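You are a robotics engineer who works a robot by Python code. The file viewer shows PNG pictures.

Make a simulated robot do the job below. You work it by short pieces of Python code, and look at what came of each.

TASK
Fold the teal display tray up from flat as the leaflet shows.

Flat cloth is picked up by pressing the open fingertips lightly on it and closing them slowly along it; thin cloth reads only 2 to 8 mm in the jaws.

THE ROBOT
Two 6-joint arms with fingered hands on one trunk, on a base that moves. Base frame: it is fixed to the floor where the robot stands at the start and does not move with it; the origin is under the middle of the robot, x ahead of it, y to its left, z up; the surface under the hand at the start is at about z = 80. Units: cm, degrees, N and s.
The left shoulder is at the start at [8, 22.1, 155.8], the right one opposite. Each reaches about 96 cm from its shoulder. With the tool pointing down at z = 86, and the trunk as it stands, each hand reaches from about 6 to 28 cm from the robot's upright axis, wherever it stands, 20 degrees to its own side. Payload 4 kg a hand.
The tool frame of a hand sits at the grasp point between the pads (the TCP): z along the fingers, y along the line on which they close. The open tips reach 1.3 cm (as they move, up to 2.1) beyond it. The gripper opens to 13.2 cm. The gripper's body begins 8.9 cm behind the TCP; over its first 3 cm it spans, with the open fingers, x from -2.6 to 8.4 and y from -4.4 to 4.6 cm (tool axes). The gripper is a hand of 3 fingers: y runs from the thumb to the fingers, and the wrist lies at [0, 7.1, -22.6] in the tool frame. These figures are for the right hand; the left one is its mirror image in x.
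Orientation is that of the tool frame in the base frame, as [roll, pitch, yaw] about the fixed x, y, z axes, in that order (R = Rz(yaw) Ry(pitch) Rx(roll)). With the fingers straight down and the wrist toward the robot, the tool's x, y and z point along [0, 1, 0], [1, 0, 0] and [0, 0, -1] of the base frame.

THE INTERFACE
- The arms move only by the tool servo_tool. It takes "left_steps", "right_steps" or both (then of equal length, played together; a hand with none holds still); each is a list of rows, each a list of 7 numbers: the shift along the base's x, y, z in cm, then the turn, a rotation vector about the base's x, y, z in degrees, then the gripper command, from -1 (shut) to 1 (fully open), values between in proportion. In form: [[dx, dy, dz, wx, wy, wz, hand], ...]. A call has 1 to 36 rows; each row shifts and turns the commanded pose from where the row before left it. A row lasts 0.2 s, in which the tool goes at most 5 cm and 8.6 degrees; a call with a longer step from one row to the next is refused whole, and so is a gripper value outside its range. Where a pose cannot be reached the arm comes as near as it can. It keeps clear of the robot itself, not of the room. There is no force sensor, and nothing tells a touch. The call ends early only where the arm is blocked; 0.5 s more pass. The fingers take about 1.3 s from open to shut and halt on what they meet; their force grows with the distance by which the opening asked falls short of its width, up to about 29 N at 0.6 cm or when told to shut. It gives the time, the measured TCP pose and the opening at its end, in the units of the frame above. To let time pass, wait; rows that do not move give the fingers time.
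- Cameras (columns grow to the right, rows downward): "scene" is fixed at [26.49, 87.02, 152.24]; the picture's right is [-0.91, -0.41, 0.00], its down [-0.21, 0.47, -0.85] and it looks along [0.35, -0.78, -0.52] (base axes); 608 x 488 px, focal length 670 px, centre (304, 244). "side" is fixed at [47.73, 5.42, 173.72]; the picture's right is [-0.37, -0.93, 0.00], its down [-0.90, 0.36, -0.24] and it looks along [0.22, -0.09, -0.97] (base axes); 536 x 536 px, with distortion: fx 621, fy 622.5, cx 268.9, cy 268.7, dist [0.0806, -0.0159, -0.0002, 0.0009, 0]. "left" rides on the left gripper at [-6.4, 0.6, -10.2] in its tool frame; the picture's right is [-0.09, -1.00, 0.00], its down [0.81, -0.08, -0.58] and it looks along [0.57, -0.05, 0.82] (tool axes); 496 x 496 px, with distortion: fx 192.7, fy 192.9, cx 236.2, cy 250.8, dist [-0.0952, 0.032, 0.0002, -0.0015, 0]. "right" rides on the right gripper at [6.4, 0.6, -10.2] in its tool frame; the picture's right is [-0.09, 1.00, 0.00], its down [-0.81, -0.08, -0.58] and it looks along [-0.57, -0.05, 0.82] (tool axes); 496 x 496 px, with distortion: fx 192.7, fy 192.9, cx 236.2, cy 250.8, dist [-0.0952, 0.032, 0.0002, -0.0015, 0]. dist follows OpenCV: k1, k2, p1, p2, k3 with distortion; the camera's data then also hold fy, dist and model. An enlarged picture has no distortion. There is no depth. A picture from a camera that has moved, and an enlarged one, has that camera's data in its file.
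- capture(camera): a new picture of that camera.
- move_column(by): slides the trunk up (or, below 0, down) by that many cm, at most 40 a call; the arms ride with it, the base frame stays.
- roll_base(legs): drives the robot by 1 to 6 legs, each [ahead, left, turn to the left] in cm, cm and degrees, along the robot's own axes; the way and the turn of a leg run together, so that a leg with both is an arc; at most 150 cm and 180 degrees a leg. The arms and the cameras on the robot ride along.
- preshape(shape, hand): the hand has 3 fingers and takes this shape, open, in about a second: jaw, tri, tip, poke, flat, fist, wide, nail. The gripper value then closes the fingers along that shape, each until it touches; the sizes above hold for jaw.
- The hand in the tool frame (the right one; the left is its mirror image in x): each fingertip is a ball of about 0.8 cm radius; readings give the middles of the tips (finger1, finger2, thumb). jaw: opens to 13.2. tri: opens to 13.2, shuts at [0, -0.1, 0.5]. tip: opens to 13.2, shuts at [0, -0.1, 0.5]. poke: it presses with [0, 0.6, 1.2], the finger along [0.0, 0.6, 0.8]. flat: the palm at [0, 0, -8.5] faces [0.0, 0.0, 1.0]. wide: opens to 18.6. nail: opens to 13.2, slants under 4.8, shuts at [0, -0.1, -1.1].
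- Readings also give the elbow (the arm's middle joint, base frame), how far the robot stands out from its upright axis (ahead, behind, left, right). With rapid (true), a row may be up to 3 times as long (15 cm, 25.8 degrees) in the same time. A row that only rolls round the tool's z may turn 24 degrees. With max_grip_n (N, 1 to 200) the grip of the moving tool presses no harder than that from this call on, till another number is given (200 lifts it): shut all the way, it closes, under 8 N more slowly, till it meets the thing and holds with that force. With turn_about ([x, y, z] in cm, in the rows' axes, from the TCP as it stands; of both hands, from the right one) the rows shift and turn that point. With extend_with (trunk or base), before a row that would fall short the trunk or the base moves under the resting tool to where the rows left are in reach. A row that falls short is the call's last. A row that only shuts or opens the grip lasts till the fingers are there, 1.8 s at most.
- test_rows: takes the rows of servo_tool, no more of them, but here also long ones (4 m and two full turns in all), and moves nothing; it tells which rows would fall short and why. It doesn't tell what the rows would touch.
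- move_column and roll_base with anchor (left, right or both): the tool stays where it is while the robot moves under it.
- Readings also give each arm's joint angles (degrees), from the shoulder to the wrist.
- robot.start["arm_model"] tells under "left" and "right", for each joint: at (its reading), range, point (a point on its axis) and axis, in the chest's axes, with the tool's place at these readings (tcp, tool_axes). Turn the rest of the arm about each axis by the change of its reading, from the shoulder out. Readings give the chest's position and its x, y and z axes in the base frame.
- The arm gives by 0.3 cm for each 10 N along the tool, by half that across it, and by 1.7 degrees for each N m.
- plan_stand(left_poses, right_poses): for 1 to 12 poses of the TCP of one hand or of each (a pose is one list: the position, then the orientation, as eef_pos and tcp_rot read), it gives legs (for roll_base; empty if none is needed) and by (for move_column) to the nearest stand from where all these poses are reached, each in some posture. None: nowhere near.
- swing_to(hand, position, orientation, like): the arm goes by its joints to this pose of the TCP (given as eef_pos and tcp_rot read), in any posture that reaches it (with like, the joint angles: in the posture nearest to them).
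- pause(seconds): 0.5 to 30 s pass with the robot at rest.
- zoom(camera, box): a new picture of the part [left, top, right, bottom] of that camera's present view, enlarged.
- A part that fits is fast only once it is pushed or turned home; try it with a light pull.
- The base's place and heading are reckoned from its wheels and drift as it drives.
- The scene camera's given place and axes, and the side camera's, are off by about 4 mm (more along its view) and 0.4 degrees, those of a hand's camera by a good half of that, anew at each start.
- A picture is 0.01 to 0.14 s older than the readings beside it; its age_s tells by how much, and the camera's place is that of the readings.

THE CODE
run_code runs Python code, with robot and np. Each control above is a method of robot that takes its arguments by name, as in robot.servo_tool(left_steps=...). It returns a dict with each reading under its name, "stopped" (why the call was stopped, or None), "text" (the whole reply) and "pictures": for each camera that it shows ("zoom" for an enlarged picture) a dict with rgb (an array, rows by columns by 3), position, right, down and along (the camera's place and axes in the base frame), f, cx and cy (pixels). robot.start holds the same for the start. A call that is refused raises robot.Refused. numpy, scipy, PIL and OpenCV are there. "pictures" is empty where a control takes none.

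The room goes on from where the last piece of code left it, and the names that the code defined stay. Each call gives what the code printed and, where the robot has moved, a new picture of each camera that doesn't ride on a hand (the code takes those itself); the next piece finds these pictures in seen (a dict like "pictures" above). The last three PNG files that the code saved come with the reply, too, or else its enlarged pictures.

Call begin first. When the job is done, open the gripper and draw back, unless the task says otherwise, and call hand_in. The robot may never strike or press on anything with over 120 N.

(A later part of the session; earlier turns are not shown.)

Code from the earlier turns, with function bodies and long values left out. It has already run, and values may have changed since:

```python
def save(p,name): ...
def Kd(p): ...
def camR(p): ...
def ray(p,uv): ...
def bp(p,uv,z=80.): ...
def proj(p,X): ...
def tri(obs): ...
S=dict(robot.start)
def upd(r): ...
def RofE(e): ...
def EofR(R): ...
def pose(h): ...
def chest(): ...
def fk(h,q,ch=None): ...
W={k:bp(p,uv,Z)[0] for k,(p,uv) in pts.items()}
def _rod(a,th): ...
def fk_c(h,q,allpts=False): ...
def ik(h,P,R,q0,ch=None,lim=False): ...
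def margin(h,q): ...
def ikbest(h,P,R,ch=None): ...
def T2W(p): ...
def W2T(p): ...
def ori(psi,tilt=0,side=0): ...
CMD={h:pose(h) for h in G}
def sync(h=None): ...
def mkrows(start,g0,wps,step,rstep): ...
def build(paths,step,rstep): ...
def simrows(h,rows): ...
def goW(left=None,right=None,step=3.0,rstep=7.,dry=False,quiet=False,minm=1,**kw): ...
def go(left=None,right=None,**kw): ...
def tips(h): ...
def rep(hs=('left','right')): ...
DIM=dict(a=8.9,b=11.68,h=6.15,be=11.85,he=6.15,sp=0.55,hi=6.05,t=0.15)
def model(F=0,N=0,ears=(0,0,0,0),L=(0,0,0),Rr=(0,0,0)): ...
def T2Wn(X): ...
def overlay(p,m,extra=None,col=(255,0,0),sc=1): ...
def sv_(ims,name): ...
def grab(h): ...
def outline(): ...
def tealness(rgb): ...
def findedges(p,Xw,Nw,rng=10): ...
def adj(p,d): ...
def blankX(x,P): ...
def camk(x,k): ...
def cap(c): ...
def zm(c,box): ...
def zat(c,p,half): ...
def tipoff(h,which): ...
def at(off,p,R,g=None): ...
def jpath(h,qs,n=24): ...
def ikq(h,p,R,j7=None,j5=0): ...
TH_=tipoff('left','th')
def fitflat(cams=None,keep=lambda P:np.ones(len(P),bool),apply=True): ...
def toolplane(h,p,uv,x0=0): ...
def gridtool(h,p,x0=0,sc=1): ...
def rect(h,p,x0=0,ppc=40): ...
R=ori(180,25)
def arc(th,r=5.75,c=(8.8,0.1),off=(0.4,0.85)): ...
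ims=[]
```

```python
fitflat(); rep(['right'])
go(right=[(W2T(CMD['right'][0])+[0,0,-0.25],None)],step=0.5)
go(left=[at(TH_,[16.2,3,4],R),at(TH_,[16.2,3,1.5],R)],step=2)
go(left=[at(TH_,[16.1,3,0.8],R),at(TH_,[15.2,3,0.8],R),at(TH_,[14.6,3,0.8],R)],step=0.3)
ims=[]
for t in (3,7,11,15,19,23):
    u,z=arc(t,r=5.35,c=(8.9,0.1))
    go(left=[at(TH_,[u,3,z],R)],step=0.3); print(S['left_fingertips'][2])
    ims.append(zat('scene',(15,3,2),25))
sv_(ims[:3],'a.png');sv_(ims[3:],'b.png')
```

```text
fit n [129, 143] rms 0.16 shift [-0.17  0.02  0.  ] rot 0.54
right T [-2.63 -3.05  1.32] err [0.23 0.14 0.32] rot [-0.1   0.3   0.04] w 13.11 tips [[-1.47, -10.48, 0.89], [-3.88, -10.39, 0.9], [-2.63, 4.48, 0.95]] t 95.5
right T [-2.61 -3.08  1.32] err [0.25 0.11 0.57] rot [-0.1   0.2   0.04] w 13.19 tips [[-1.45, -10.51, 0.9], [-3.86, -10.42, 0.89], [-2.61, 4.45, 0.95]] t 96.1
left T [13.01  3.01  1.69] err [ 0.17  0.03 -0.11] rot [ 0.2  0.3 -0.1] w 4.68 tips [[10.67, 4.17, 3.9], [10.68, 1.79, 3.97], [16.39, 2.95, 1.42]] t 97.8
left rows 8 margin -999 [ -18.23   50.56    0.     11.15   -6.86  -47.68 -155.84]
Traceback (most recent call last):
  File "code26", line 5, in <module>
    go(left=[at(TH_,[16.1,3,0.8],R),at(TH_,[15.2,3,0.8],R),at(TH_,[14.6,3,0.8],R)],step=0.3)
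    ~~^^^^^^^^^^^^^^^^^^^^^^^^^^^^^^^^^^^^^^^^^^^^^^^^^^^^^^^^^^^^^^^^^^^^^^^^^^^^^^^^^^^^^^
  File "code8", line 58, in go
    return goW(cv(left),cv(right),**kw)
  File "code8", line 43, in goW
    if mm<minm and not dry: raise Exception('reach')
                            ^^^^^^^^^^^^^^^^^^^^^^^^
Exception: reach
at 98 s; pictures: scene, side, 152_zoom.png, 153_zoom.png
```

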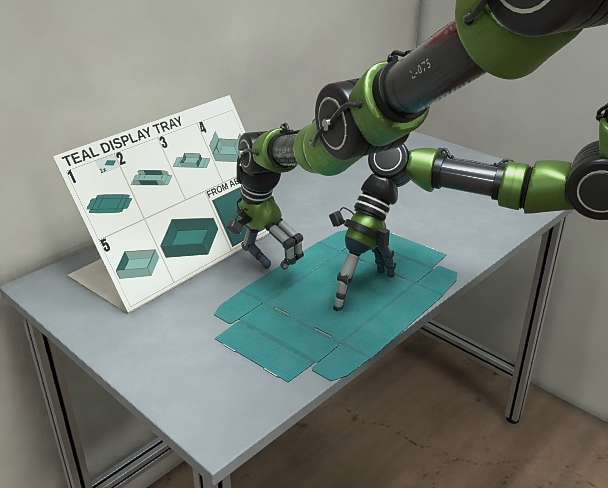

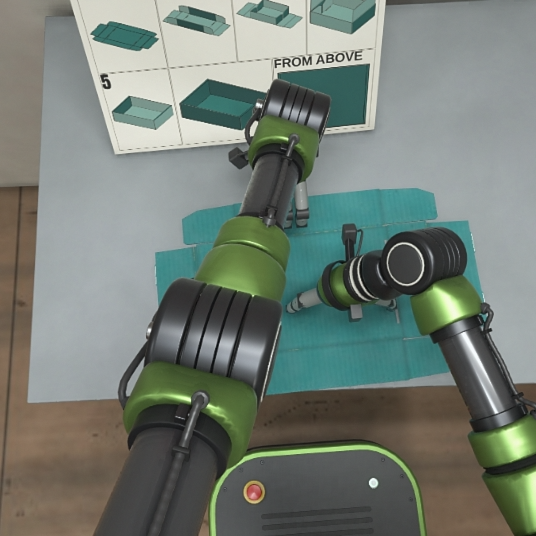

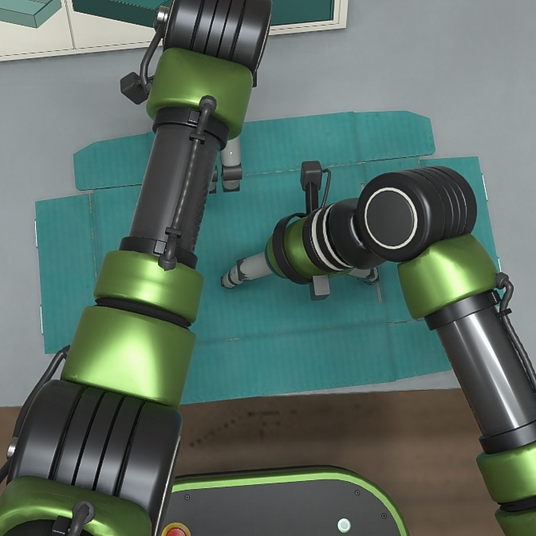

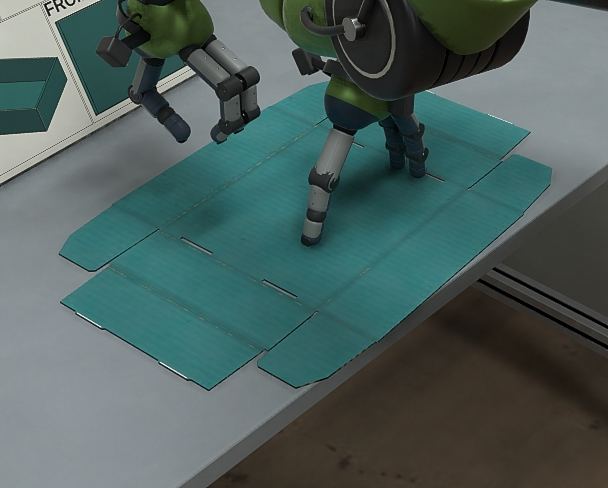

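```python
def column(by):
    old={h:(CMD[h][0].copy(),pose(h)[0]) for h in CMD}
    upd(robot.move_column(by=by))
    for h in CMD: CMD[h]=(old[h][0]+np.array([0,0,by]),CMD[h][1])
    print('chest',S['chest position']); rep()
go(left=[at(TH_,[15,4,12],R)],right=[([-2,-3.2,11.5],ori(-90))])
column(-8)
go(right=[([-2,-3.2,2],None)],left=[at(TH_,[16.2,3,3],R)]); go(right=[([-2,-3.2,0.75],None)],step=0.5)
go(left=[at(TH_,[16.2,3,1.5],R)],step=2)
go(left=[at(TH_,[16.1,3,0.8],R),at(TH_,[15.2,3,0.8],R),at(TH_,[14.6,3,0.8],R)],step=0.3)
ims=[]
for t in (3,7,11,15,19,23):
    u,z=arc(t,r=5.35,c=(8.9,0.1))
    go(left=[at(TH_,[u,3,z],R)],step=0.3); print(S['left_fingertips'][2])
    ims.append(zat('scene',(15,3,2),25))
sv_(ims[:3],'a.png');sv_(ims[3:],'b.png')
```

```text
left T [11.88  3.92 12.25] err [ 0.24 -0.06 -0.05] rot [ 0.3  0.2 -0.1] w 4.68 tips [[9.54, 5.08, 14.46], [9.55, 2.7, 14.53], [15.26, 3.86, 11.98]] t 99.1
right T [-1.89 -3.22 11.45] err [ 0.11 -0.02 -0.05] rot [ 0.   0.3 -0.1] w 13.19 tips [[-0.67, -10.64, 11.01], [-3.08, -10.53, 10.92], [-1.94, 4.31, 11.1]] t 99.1
chest [17.03, 5.83, 136.85]
left T [11.85  4.15  4.29] err [ 0.21  0.17 -0.01] rot [ 0.3  0.3 -0.1] w 4.68 tips [[9.51, 5.31, 6.5], [9.52, 2.93, 6.57], [15.23, 4.09, 4.02]] t 100.8
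right T [-1.87 -3.09  3.5 ] err [ 0.13  0.11 -0.  ] rot [0.1 0.3 0. ] w 13.19 tips [[-0.71, -10.51, 2.83], [-3.05, -10.4, 2.96], [-1.93, 4.44, 3.16]] t 100.8
left T [13.05  2.86  3.37] err [ 0.21 -0.12  0.07] rot [ 0.3  0.4 -0.1] w 4.68 tips [[10.71, 4.02, 5.59], [10.73, 1.64, 5.66], [16.43, 2.81, 3.09]] t 101.5
right T [-1.83 -3.18  2.02] err [0.17 0.02 0.02] rot [-0.   0.5  0. ] w 13.19 tips [[-0.67, -10.6, 1.36], [-3.01, -10.49, 1.5], [-1.89, 4.35, 1.67]] t 101.5
right T [-1.86 -3.15  1.31] err [0.14 0.05 0.56] rot [ 0.1  0.1 -0.2] w 13.18 tips [[-0.66, -10.6, 0.81], [-3.1, -10.64, 0.79], [-1.89, 4.38, 0.97]] t 102.5
left T [13.11  2.89  1.83] err [ 0.27 -0.09  0.03] rot [ 0.3  0.4 -0.1] w 4.68 tips [[10.78, 4.05, 4.05], [10.79, 1.67, 4.12], [16.49, 2.84, 1.55]] t 103.3
left T [12.    3.    1.34] err [0.76 0.02 0.24] rot [ 0.2 -0.5 -0.2] w 4.76 tips [[9.64, 4.17, 3.52], [9.64, 1.79, 3.59], [15.7, 2.93, 0.92]] t 105.5
left T [11.9   3.09  1.62] err [0.62 0.11 0.09] rot [ 0.2 -0.2  0. ] w 4.84 tips [[9.54, 4.25, 3.81], [9.56, 1.87, 3.88], [15.53, 3.17, 1.14]] t 106.5
[-0.08, -3.49, -1.09]
left T [11.92  2.94  2.09] err [ 0.67 -0.04  0.19] rot [ 0.3 -0.4  0. ] w 4.68 tips [[9.56, 4.1, 4.28], [9.57, 1.72, 4.34], [15.31, 2.95, 1.84]] t 107.6
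[-0.01, -3.18, -1.19]
left T [11.74  3.08  2.37] err [0.55 0.1  0.1 ] rot [ 0.3 -0.4  0. ] w 4.65 tips [[9.37, 4.24, 4.56], [9.39, 1.86, 4.62], [15.13, 3.09, 2.12]] t 108.5
[-0.01, -3.18, -1.19]
left T [11.74  3.04  2.74] err [0.63 0.06 0.1 ] rot [ 0.3 -0.4  0.1] w 4.6 tips [[9.37, 4.19, 4.93], [9.39, 1.81, 4.99], [15.13, 3.05, 2.49]] t 109.5
[-0.01, -3.18, -1.19]
left T [11.69  2.97  3.17] err [ 0.69 -0.01  0.18] rot [ 0.3 -0.5  0. ] w 4.61 tips [[9.32, 4.13, 5.35], [9.33, 1.75, 5.42], [15.08, 2.98, 2.93]] t 110.5
[-0.01, -3.18, -1.19]
left T [11.39  3.05  3.53] err [0.53 0.07 0.19] rot [ 0.3 -0.2  0. ] w 4.71 tips [[9.04, 4.21, 5.72], [9.05, 1.83, 5.79], [14.86, 3.05, 3.39]] t 111.5
[0.0, -3.2, -1.33]
at 111 s; pictures: scene, side, a.png, b.png
```

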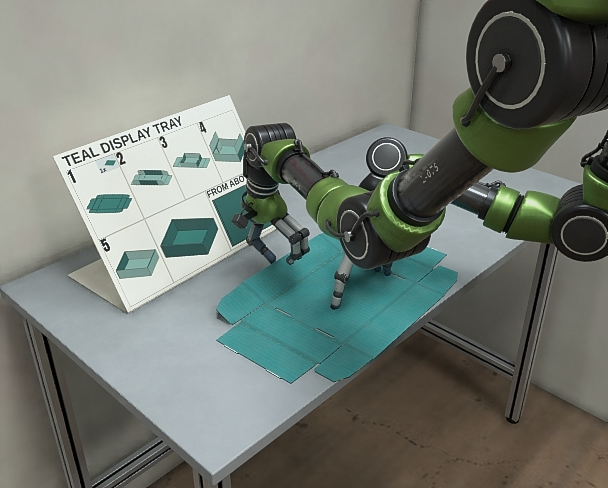

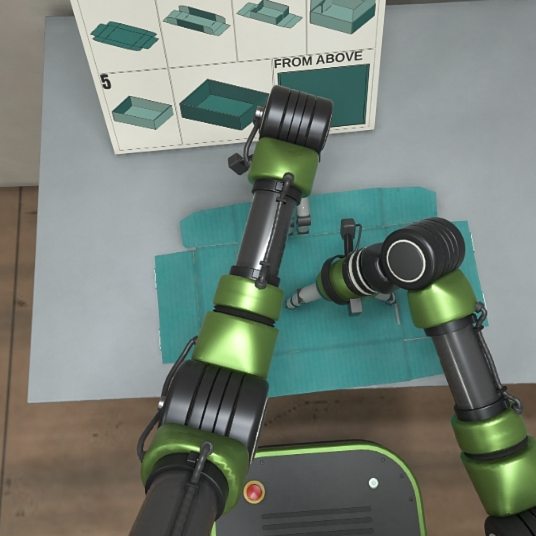

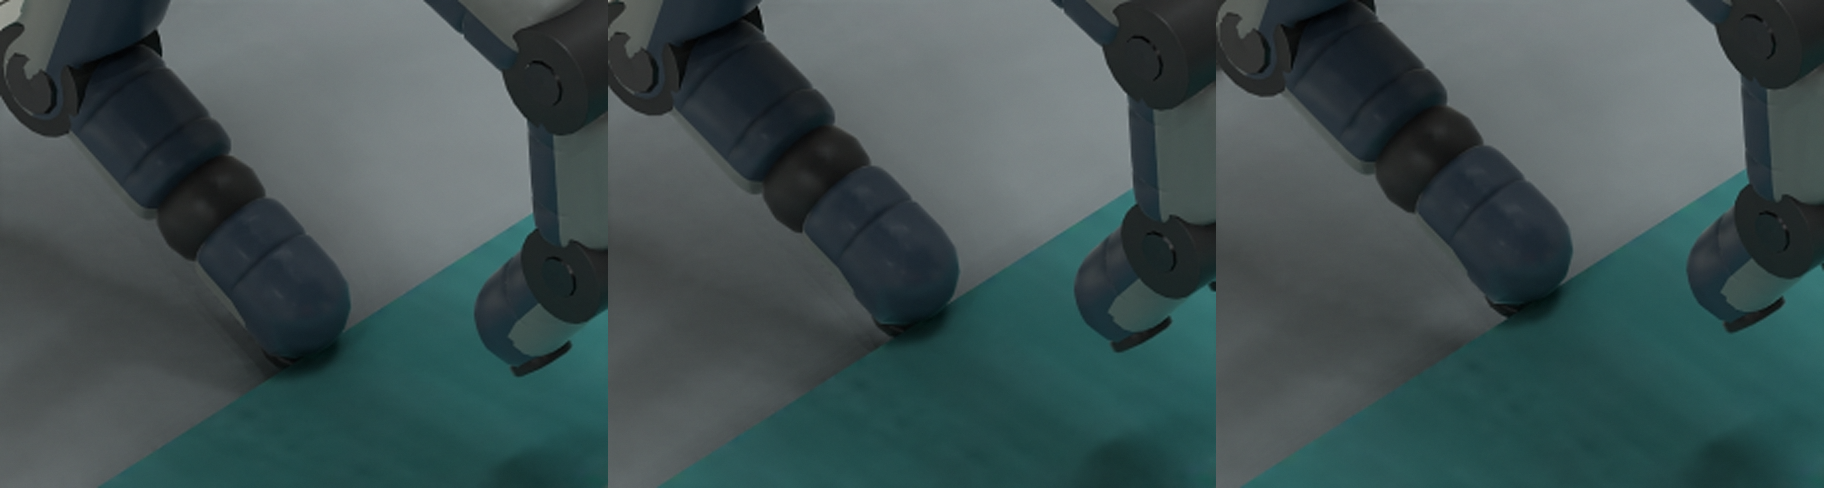

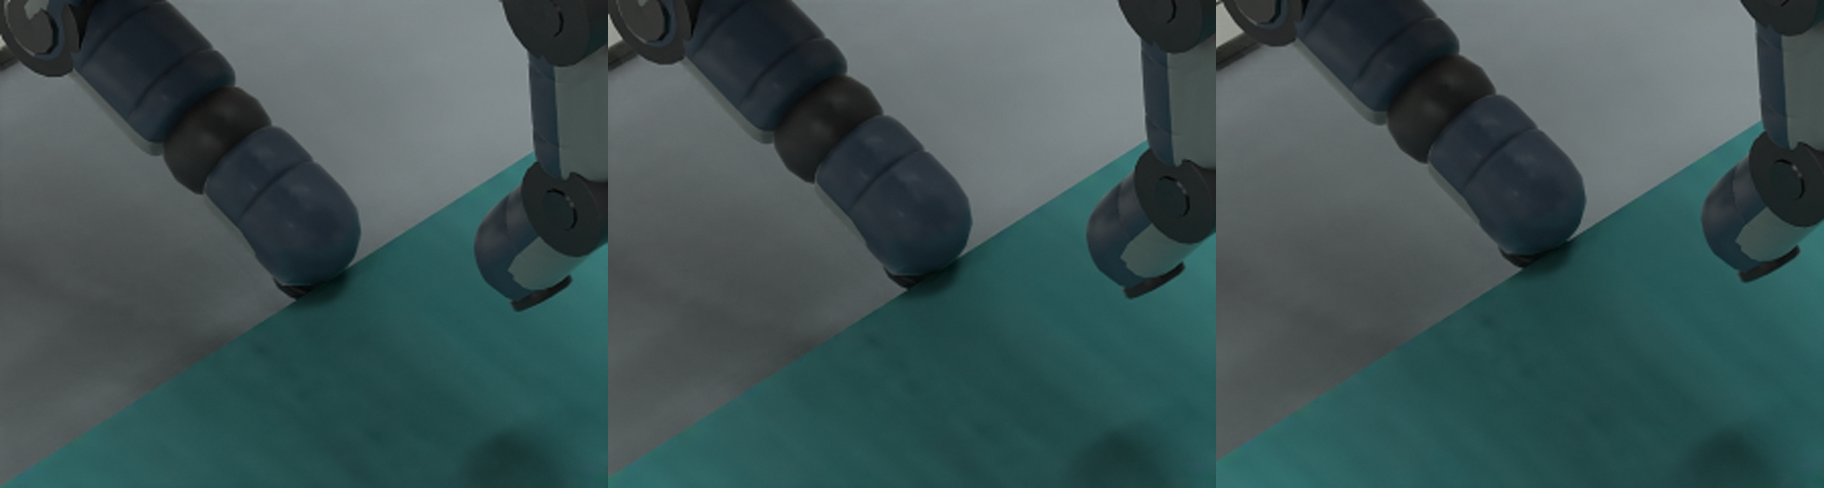

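```python
ims=[]
for t,tl in ((28,27),(33,29),(38,31),(44,32),(50,33),(56,33)):
    d=np.radians(tl-25); off=(0.4*np.cos(d)-0.85*np.sin(d),0.85*np.cos(d)+0.4*np.sin(d))
    u,z=arc(t,r=5.3,c=(8.85,0.1),off=off)
    go(left=[at(TH_,[u,3,z],ori(180,tl))],step=0.3)
    ims.append(zat('scene',(13,3,4),30))
sv_(ims[:3],'a.png');sv_(ims[3:],'b.png')
```

```text
left T [11.36  3.16  4.09] err [0.8  0.18 0.22] rot [ 0.1 -0.8  0. ] w 4.68 tips [[9.05, 4.32, 6.34], [9.07, 1.94, 6.41], [14.74, 3.15, 3.78]] t 112.6
left T [11.09  3.01  4.69] err [0.79 0.03 0.29] rot [ 0.2 -0.7  0.1] w 4.62 tips [[8.87, 4.17, 7.02], [8.9, 1.79, 7.09], [14.46, 3.01, 4.26]] t 113.5
left T [10.8   3.06  5.25] err [0.77 0.08 0.35] rot [ 0.2 -0.9  0.1] w 4.54 tips [[8.65, 4.22, 7.65], [8.68, 1.84, 7.72], [14.0, 3.16, 4.77]] t 114.5
left T [10.43  3.04  5.91] err [0.78 0.06 0.53] rot [ 0.1 -0.8  0.4] w 4.64 tips [[8.33, 4.19, 8.35], [8.37, 1.81, 8.42], [13.8, 3.0, 5.27]] t 115.5
left T [10.19  3.06  6.24] err [0.94 0.08 0.42] rot [ 0.1 -0.9 -0.2] w 4.63 tips [[8.13, 4.23, 8.71], [8.15, 1.85, 8.79], [13.55, 2.99, 5.55]] t 116.5
left T [9.63 3.01 6.63] err [0.83 0.03 0.47] rot [-0.  -0.9 -0.2] w 4.59 tips [[7.58, 4.19, 9.1], [7.59, 1.81, 9.18], [12.93, 3.0, 6.07]] t 117.4
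at 117 s; pictures: scene, side, a.png, b.png
```

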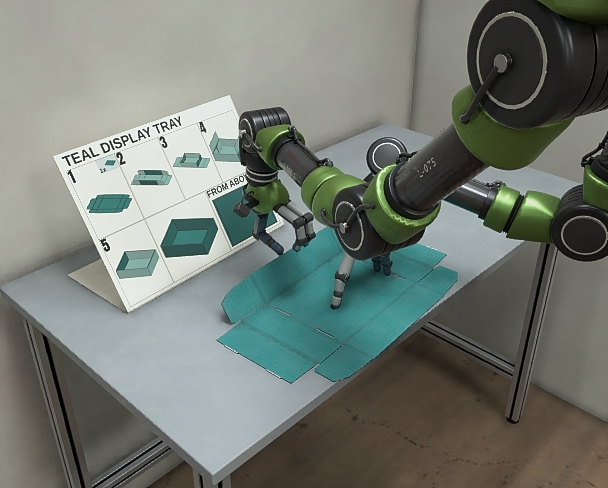

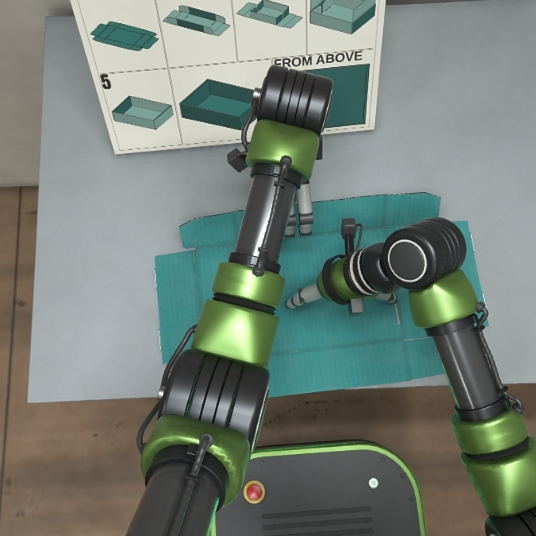

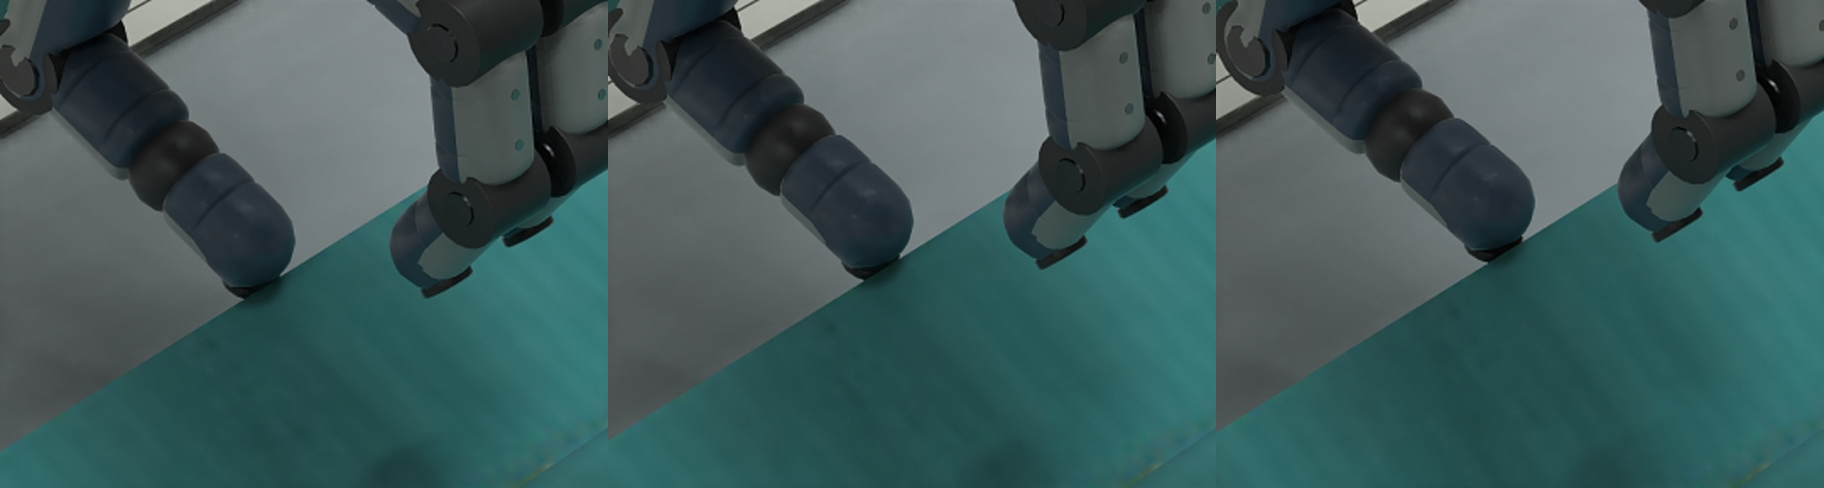

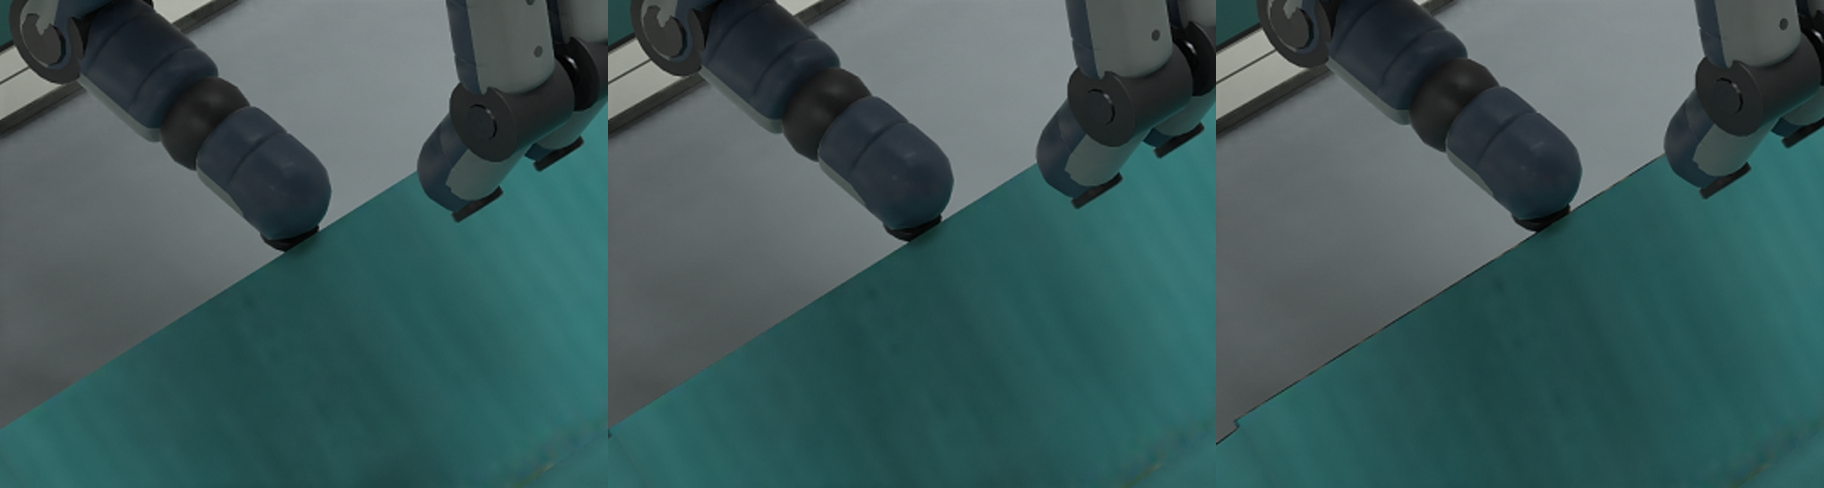

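```python
go(left=[at(TH_,[14.5,3,6.0],ori(180,30)),at(TH_,[17,6,7],ori(180,15))],step=0.8)
def wallang(side,p,uv,vv):
    "angle of long wall from a picked top corner"
    best=min(np.arange(0,170,0.25),key=lambda th:np.linalg.norm(proj(p,T2W([side*(DIM['a']+DIM['h']*np.cos(np.radians(th))),vv,0.15+DIM['h']*np.sin(np.radians(th))]))[0]-uv)); return best
c=fitflat(keep=lambda P:P[:,0]<8.7)
def multi(p,ms,extra=None,sc=1):
    q=dict(p); cols=[(255,0,0),(255,255,0),(255,0,255),(0,0,255)]
    ims=overlay(q,ms[0],extra,cols[0],sc)
    if sc==1:
        for m,cc in zip(ms[1:],cols[1:]): q['rgb']=ims; ims=overlay(q,m,None,cc)
    return ims
z=zat('scene',(12,14,2),50)
only=lambda m,ks:{k:v for k,v in m.items() if k in ks}
sv_([multi(z,[only(model(F=t),['FL']) for t in(20,30,40)]),z],'a.png')
```

```text
left T [13.76  5.91  6.8 ] err [ 0.12 -0.07  0.09] rot [0.2 0.2 0.1] w 4.61 tips [[11.07, 7.07, 8.57], [11.08, 4.69, 8.64], [17.18, 5.88, 7.07]] t 119.8
fit n [52, 72] rms 0.17 shift [-0.25  0.03  0.  ] rot 0.62
at 120 s; pictures: scene, side, a.png
```

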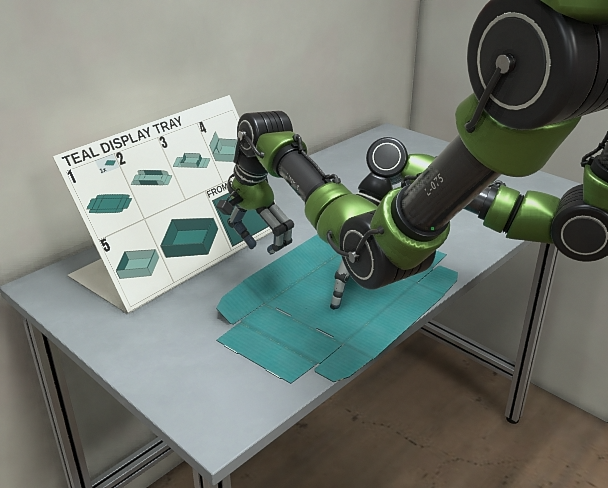

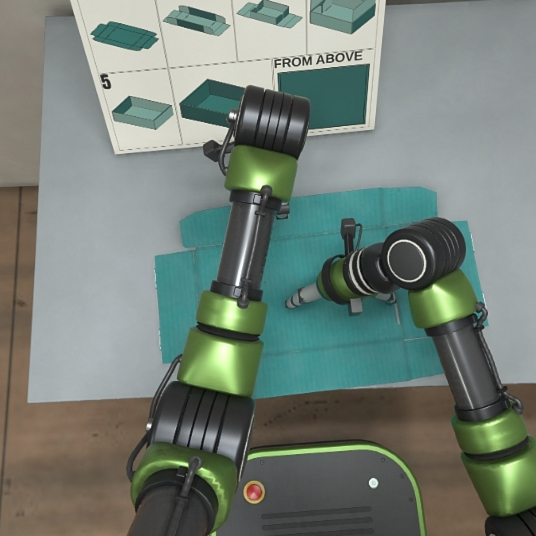

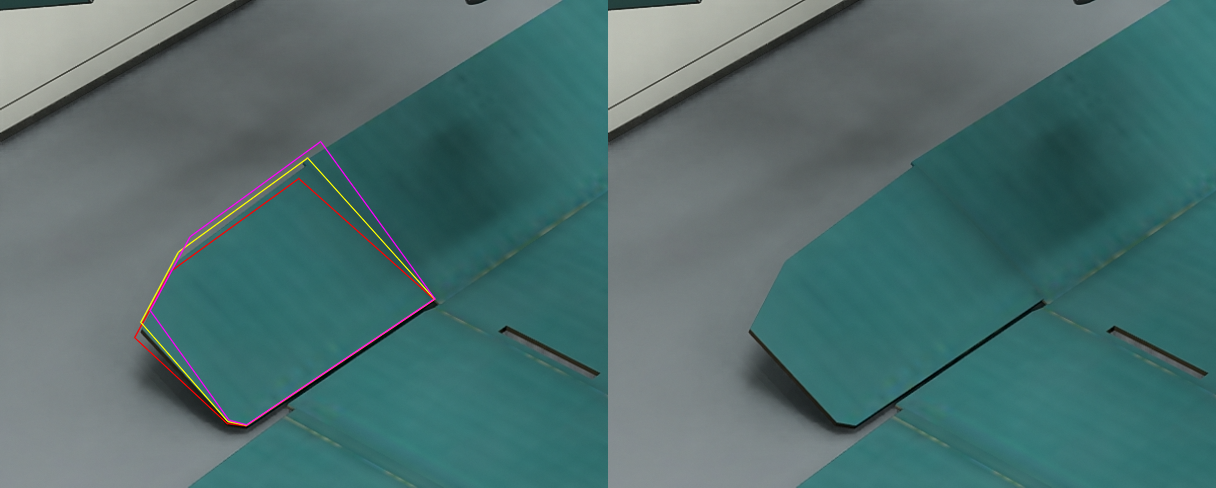

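```python
def wp(side,th,r=5.0,o=0.95,v=0):
    t=np.radians(th); return np.array([side*(8.9+r*np.cos(t)+o*np.sin(t)),v,0.1+r*np.sin(t)-o*np.cos(t)])
TH_=np.array([0,-3.15,-1.2]); V=9
go(left=[at(TH_,[17,V,4],ori(180,20)),at(TH_,[16.5,V,1.5],ori(180,20)),at(TH_,[14.0,V,1.5],ori(180,20))],step=1)
path=[at(TH_,wp(1,t,v=V),ori(180,np.interp(t,[30,90],[20,8]))) for t in range(35,116,8)]
go(left=path,step=1)
z=zat('scene',(6,8,4),80); sv_([overlay(z,only(model(F=115),['F','FL','base']))],'a.png')
go(left=[at(TH_,wp(1,t,v=V),ori(180,8)) for t in (105,95,85,75,70)],step=1)
z=zat('scene',(8,12,4),60); sv_([multi(z,[only(model(F=t),['FL']) for t in(80,90,100)]),z],'b.png')
```

```text
left T [10.84  8.88  1.58] err [ 0.21 -0.12  0.13] rot [ 0.2   0.1  -0.21] w 4.61 tips [[8.32, 10.05, 3.57], [8.32, 7.67, 3.65], [14.27, 8.84, 1.56]] t 122.6
left T [4.57 8.96 4.38] err [ 0.21 -0.04  0.09] rot [ 0.2   0.2  -0.21] w 4.65 tips [[1.69, 10.14, 5.81], [1.67, 7.76, 5.88], [7.92, 8.92, 5.07]] t 125.3
left T [8.41 9.08 3.82] err [0.19 0.08 0.09] rot [ 0.2   0.3  -0.11] w 4.64 tips [[5.53, 10.25, 5.25], [5.52, 7.87, 5.33], [11.76, 9.04, 4.5]] t 126.7
at 127 s; pictures: scene, side, a.png, b.png
```

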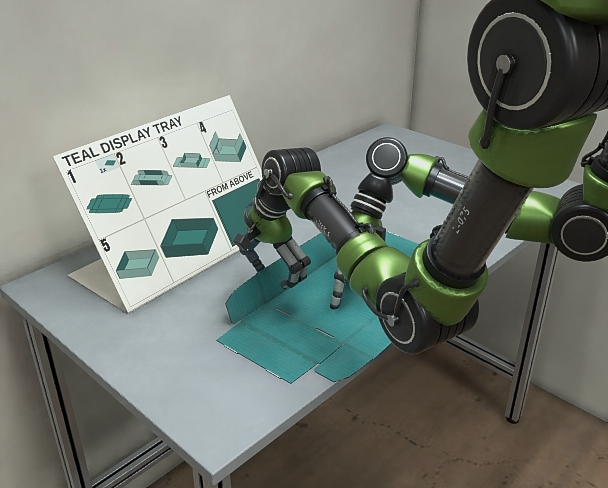

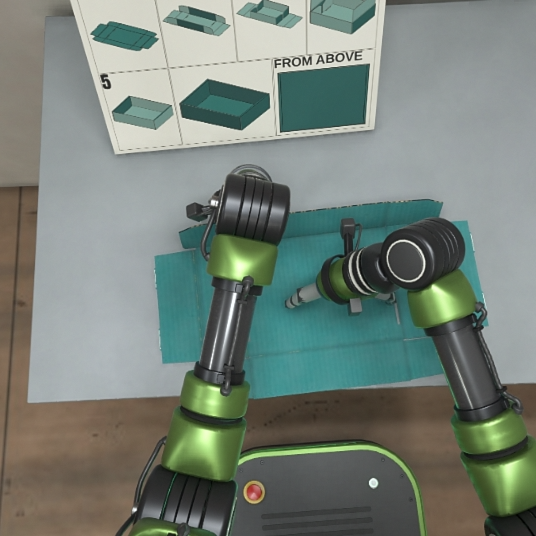

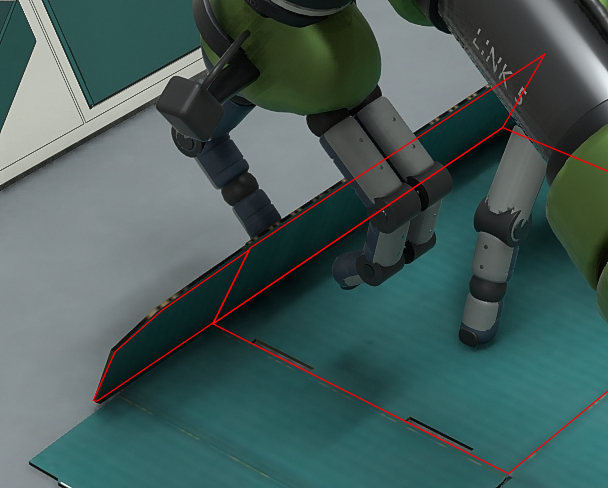

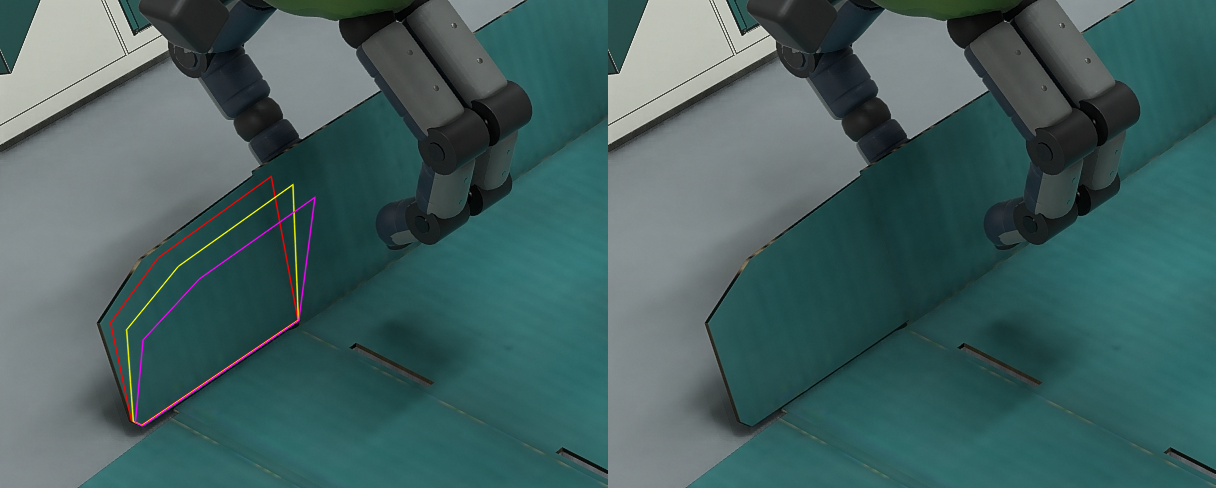

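```python
go(left=[at(TH_,wp(1,t,v=V),ori(180,8)) for t in (60,50)],step=1)
z=zat('scene',(9,14,3),50); a=multi(z,[only(model(F=t),['FL']) for t in(60,70,80)])
upd(robot.pause(seconds=8))
z=zat('scene',(9,14,3),50); sv_([a,multi(z,[only(model(F=t),['FL']) for t in(60,70,80)])],'b.png')
```

```text
left T [9.63 9.05 2.54] err [ 0.07  0.05 -0.03] rot [ 0.2   0.3  -0.11] w 4.67 tips [[6.75, 10.22, 3.97], [6.73, 7.84, 4.05], [12.98, 9.01, 3.22]] t 127.5
at 136 s; pictures: scene, side, b.png
```

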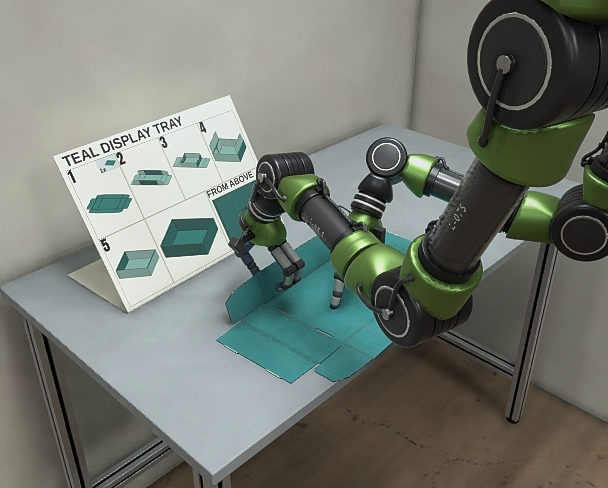

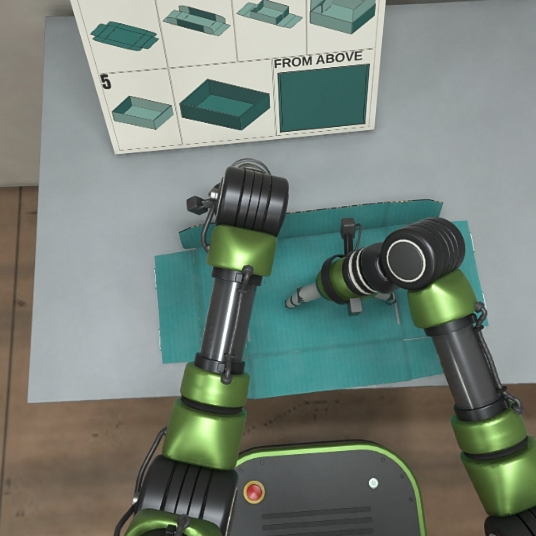

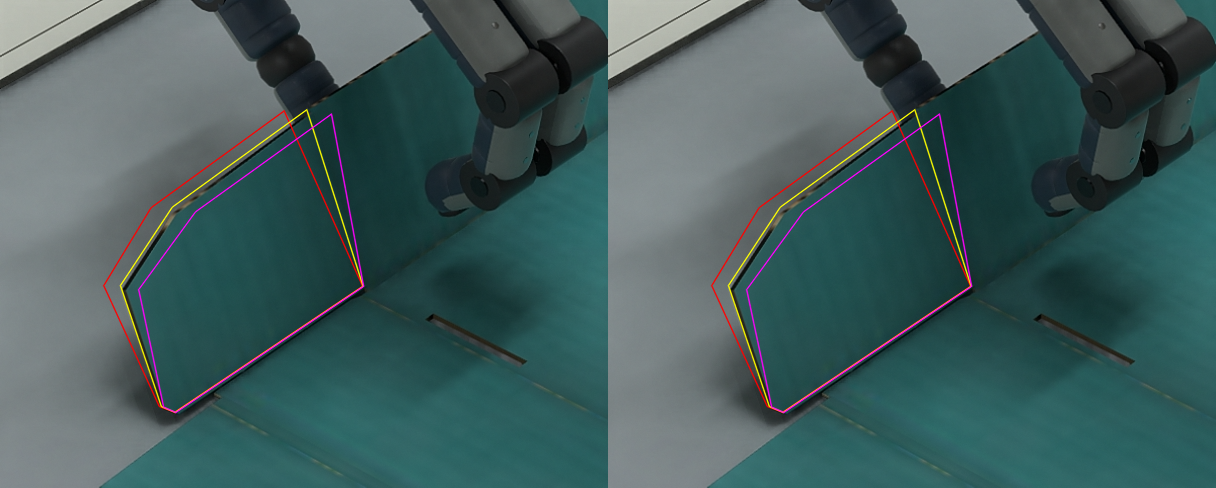

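```python
go(left=[at(TH_,wp(1,t,v=V),ori(180,8)) for t in (60,75,90,100,110,120,128,136)],step=1)
z=zat('scene',(7,14,3),50); a=multi(z,[only(model(F=t),['FL']) for t in(125,135,145)])
go(left=[at(TH_,wp(1,t,v=V),ori(180,8)) for t in (125,110,95,85,70)],step=1)
z=zat('scene',(7,14,3),50); sv_([a,multi(z,[only(model(F=t),['FL']) for t in(80,90,100)])],'b.png')
```

```text
left T [3.06 9.03 3.59] err [0.38 0.03 0.08] rot [ 0.    0.1  -0.11] w 4.75 tips [[0.17, 10.21, 5.01], [0.16, 7.83, 5.09], [6.51, 9.06, 4.32]] t 138.1
left T [8.37 8.96 3.76] err [ 0.15 -0.04  0.03] rot [ 0.1   0.2  -0.11] w 4.62 tips [[5.48, 10.14, 5.18], [5.47, 7.76, 5.26], [11.76, 8.98, 4.48]] t 140.5
at 140 s; pictures: scene, side, b.png
```

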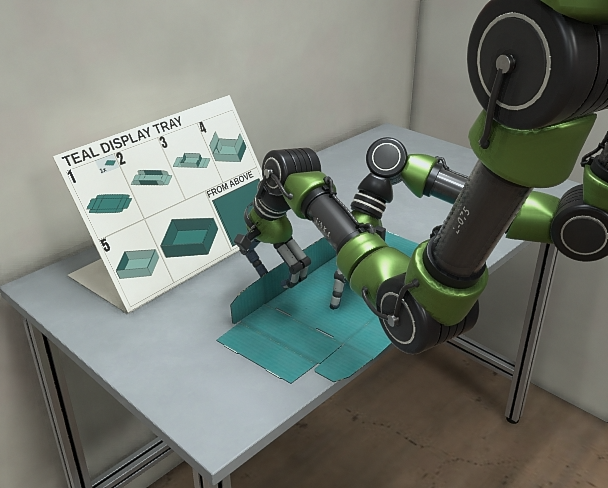

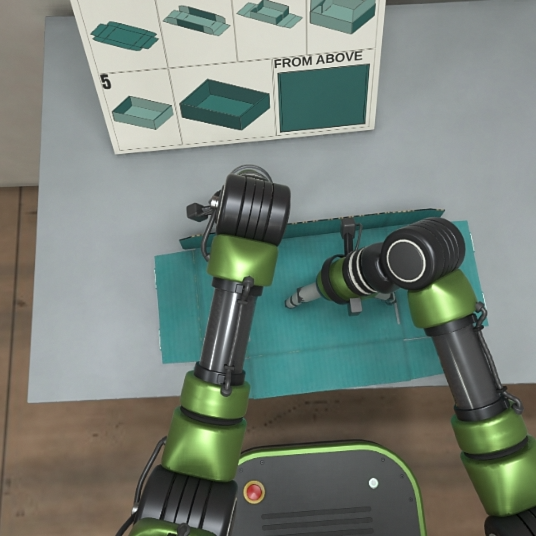

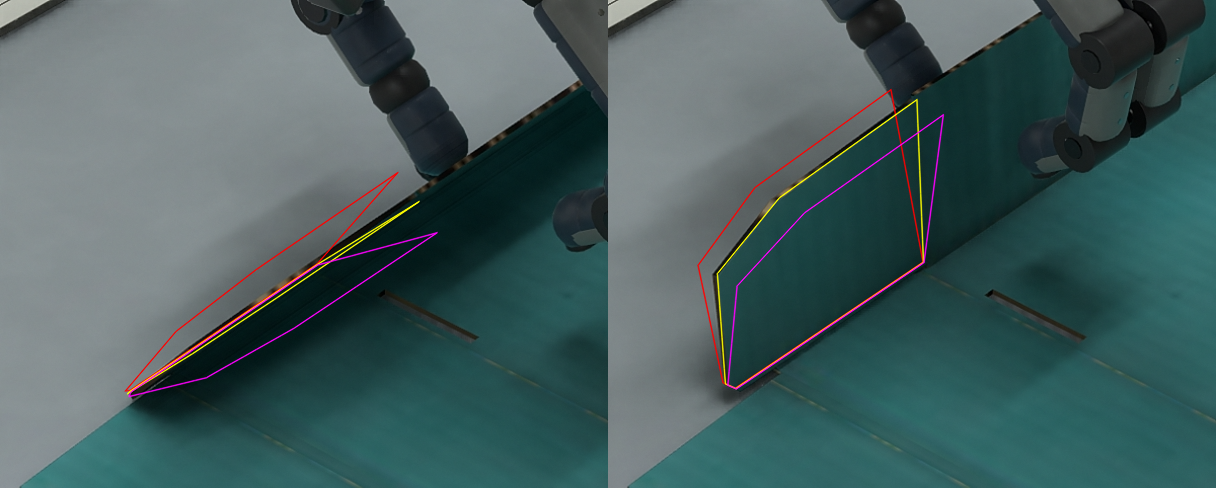

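```python
go(left=[at(TH_,[11.7,9,9],ori(180,8)),([0,19,11],ori(185))],right=[([-2,-3.2,3],None)])
go(right=[([0.3,-3.2,2.5],ori(-90)),([0.3,-3.2,1.8],None)]); go(right=[([0.3,-3.2,0.95],None)],step=0.5)
c=fitflat(keep=lambda P:P[:,0]<8.7)
e=np.array([W['tabledge1'],W['tabledge2']])+[-0.42,0.03,0]; print(W2T(e))
z=zat('side',(-14,5,0),90); sv_([overlay(z,{**model(F=90),'e':W2T(e)}),overlay(c[1],model(F=90))],'a.png')
FO=tipoff('left','f'); print(FO)
go(left=[at(FO,[-17.5,10,6],ori(180,-28)),at(FO,[-16.5,10,-1.0],ori(180,-28)),at(FO,[-14,10,2.0],ori(180,-28)),at(FO,wp(-1,135,v=10),ori(180,0))],dry=True)
```

```text
left T [ 0.24 19.   10.93] err [ 0.24  0.   -0.07] rot [0.29 0.13 0.19] w 4.62 tips [[-2.92, 19.89, 11.94], [-2.72, 17.51, 12.01], [3.47, 19.31, 12.12]] t 142.4
right T [-1.8  -3.18  2.94] err [ 0.2   0.02 -0.06] rot [ 0.   0.3 -0.1] w 13.19 tips [[-0.65, -10.59, 2.41], [-3.12, -10.43, 2.32], [-1.72, 4.23, 2.54]] t 142.4
right T [ 0.39 -3.29  1.83] err [ 0.09 -0.09  0.03] rot [-0.1   0.4  -0.21] w 13.19 tips [[1.6, -10.69, 1.31], [-0.87, -10.55, 1.23], [0.41, 4.12, 1.41]] t 143.3
right T [ 0.59 -3.11  1.34] err [0.29 0.09 0.39] rot [-0.1   0.3  -0.21] w 13.17 tips [[1.71, -10.62, 0.85], [-0.64, -10.52, 0.82], [0.6, 4.3, 0.92]] t 144.2
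fit n [27, 76] rms 0.18 shift [0. 0. 0.] rot 0.04
[[-13.04  26.71   0.15]
 [-16.88 -24.67   0.15]]
[ 0.02  3.07 -1.04]
left rows 15 margin 8.5 [ -11.39   -9.38    0.    127.5   -12.9   -75.38 -163.49]
at 144 s; pictures: scene, side, a.png
```

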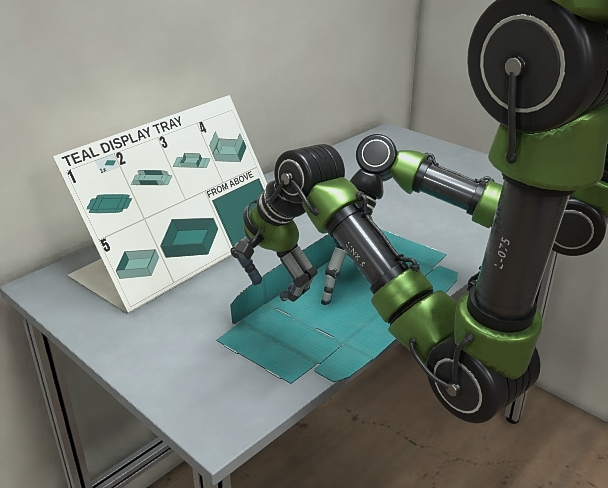

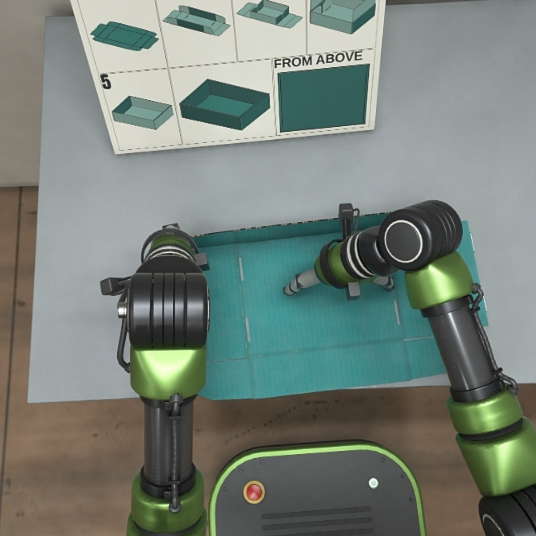

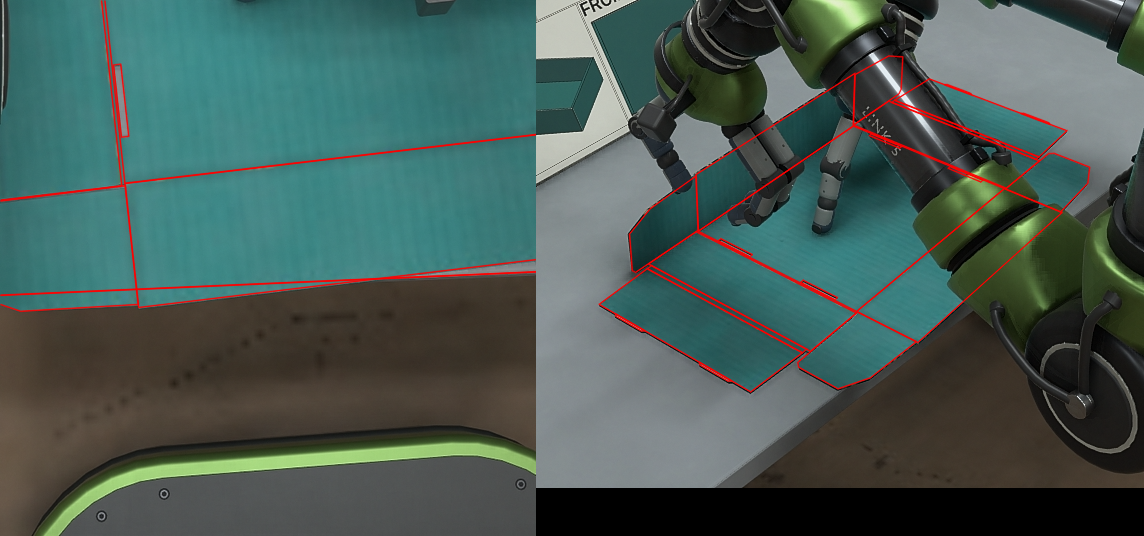

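```python
V=9.5; R=ori(180,-28)
go(left=[at(FO,[-12,14,10],ori(180,-15)),at(FO,[-17.5,V,6],R)])
go(left=[at(FO,[-17.3,V,-1.0],R),at(FO,[-15.65,V,-1.0],R)],step=1)
go(left=[at(FO,[-15.6,V,0.3],R),at(FO,[-15.1,V,1.0],R),at(FO,[-14.3,V,1.3],R),at(FO,wp(-1,28,v=V),R)],step=0.4)
sv_([zat('left',(-14,V,1),150),zat('scene',(-12,10,2),80)],'a.png')
```

```text
left T [-14.19   9.73   6.47] err [ 0.11  0.21 -0.06] rot [0.2  0.1  0.25] w 4.62 tips [[-17.37, 10.89, 5.92], [-17.41, 8.51, 5.98], [-11.88, 9.75, 9.05]] t 146.3
left T [-12.3    9.32  -0.58] err [ 0.15 -0.2  -0.11] rot [0.2  0.4  0.15] w 4.62 tips [[-15.48, 10.49, -1.11], [-15.53, 8.11, -1.06], [-9.98, 9.34, 1.99]] t 149.7
left T [-10.41   9.42   1.95] err [ 0.15 -0.1  -0.19] rot [0.2  0.3  0.15] w 4.51 tips [[-13.59, 10.59, 1.41], [-13.64, 8.21, 1.47], [-8.09, 9.44, 4.52]] t 152.7
at 153 s; pictures: scene, side, a.png
```

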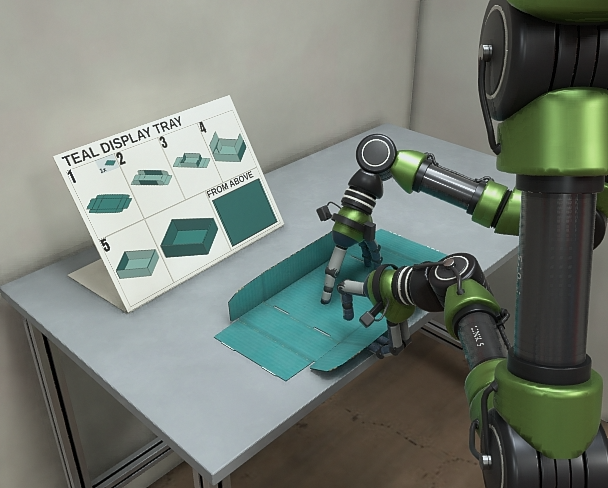

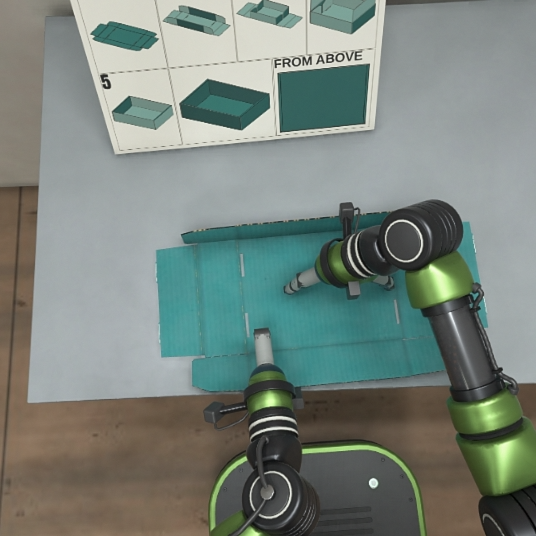

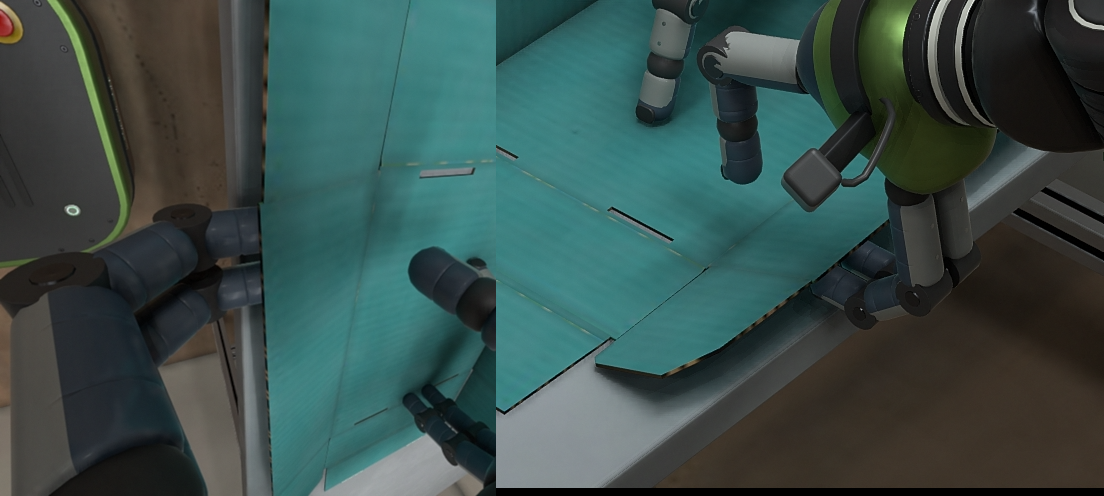

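```python
endk=lambda P:(np.abs(P[:,0])<8.7)&(np.abs(P[:,1])>20.3)
c=fitflat(keep=endk); rep()
sv_([overlay(p,model(F=90,N=28)) for p in c],'a.png')
```

```text
fit n [43, 46] rms 0.13 shift [ 0.35 -0.1   0.  ] rot -1.41
left T [-10.99   9.26   1.95] err [ 0.15 -0.09 -0.19] rot [0.19 0.31 0.15] w 4.51 tips [[-14.2, 10.34, 1.41], [-14.19, 7.96, 1.47], [-8.68, 9.33, 4.52]] t 152.7
right T [ 0.44 -3.14  1.35] err [ 0.42 -0.04  0.4 ] rot [-0.    0.1  -0.51] w 13.18 tips [[1.76, -10.57, 0.85], [-0.65, -10.57, 0.81], [0.32, 4.26, 0.95]] t 152.7
at 153 s; pictures: a.png
```

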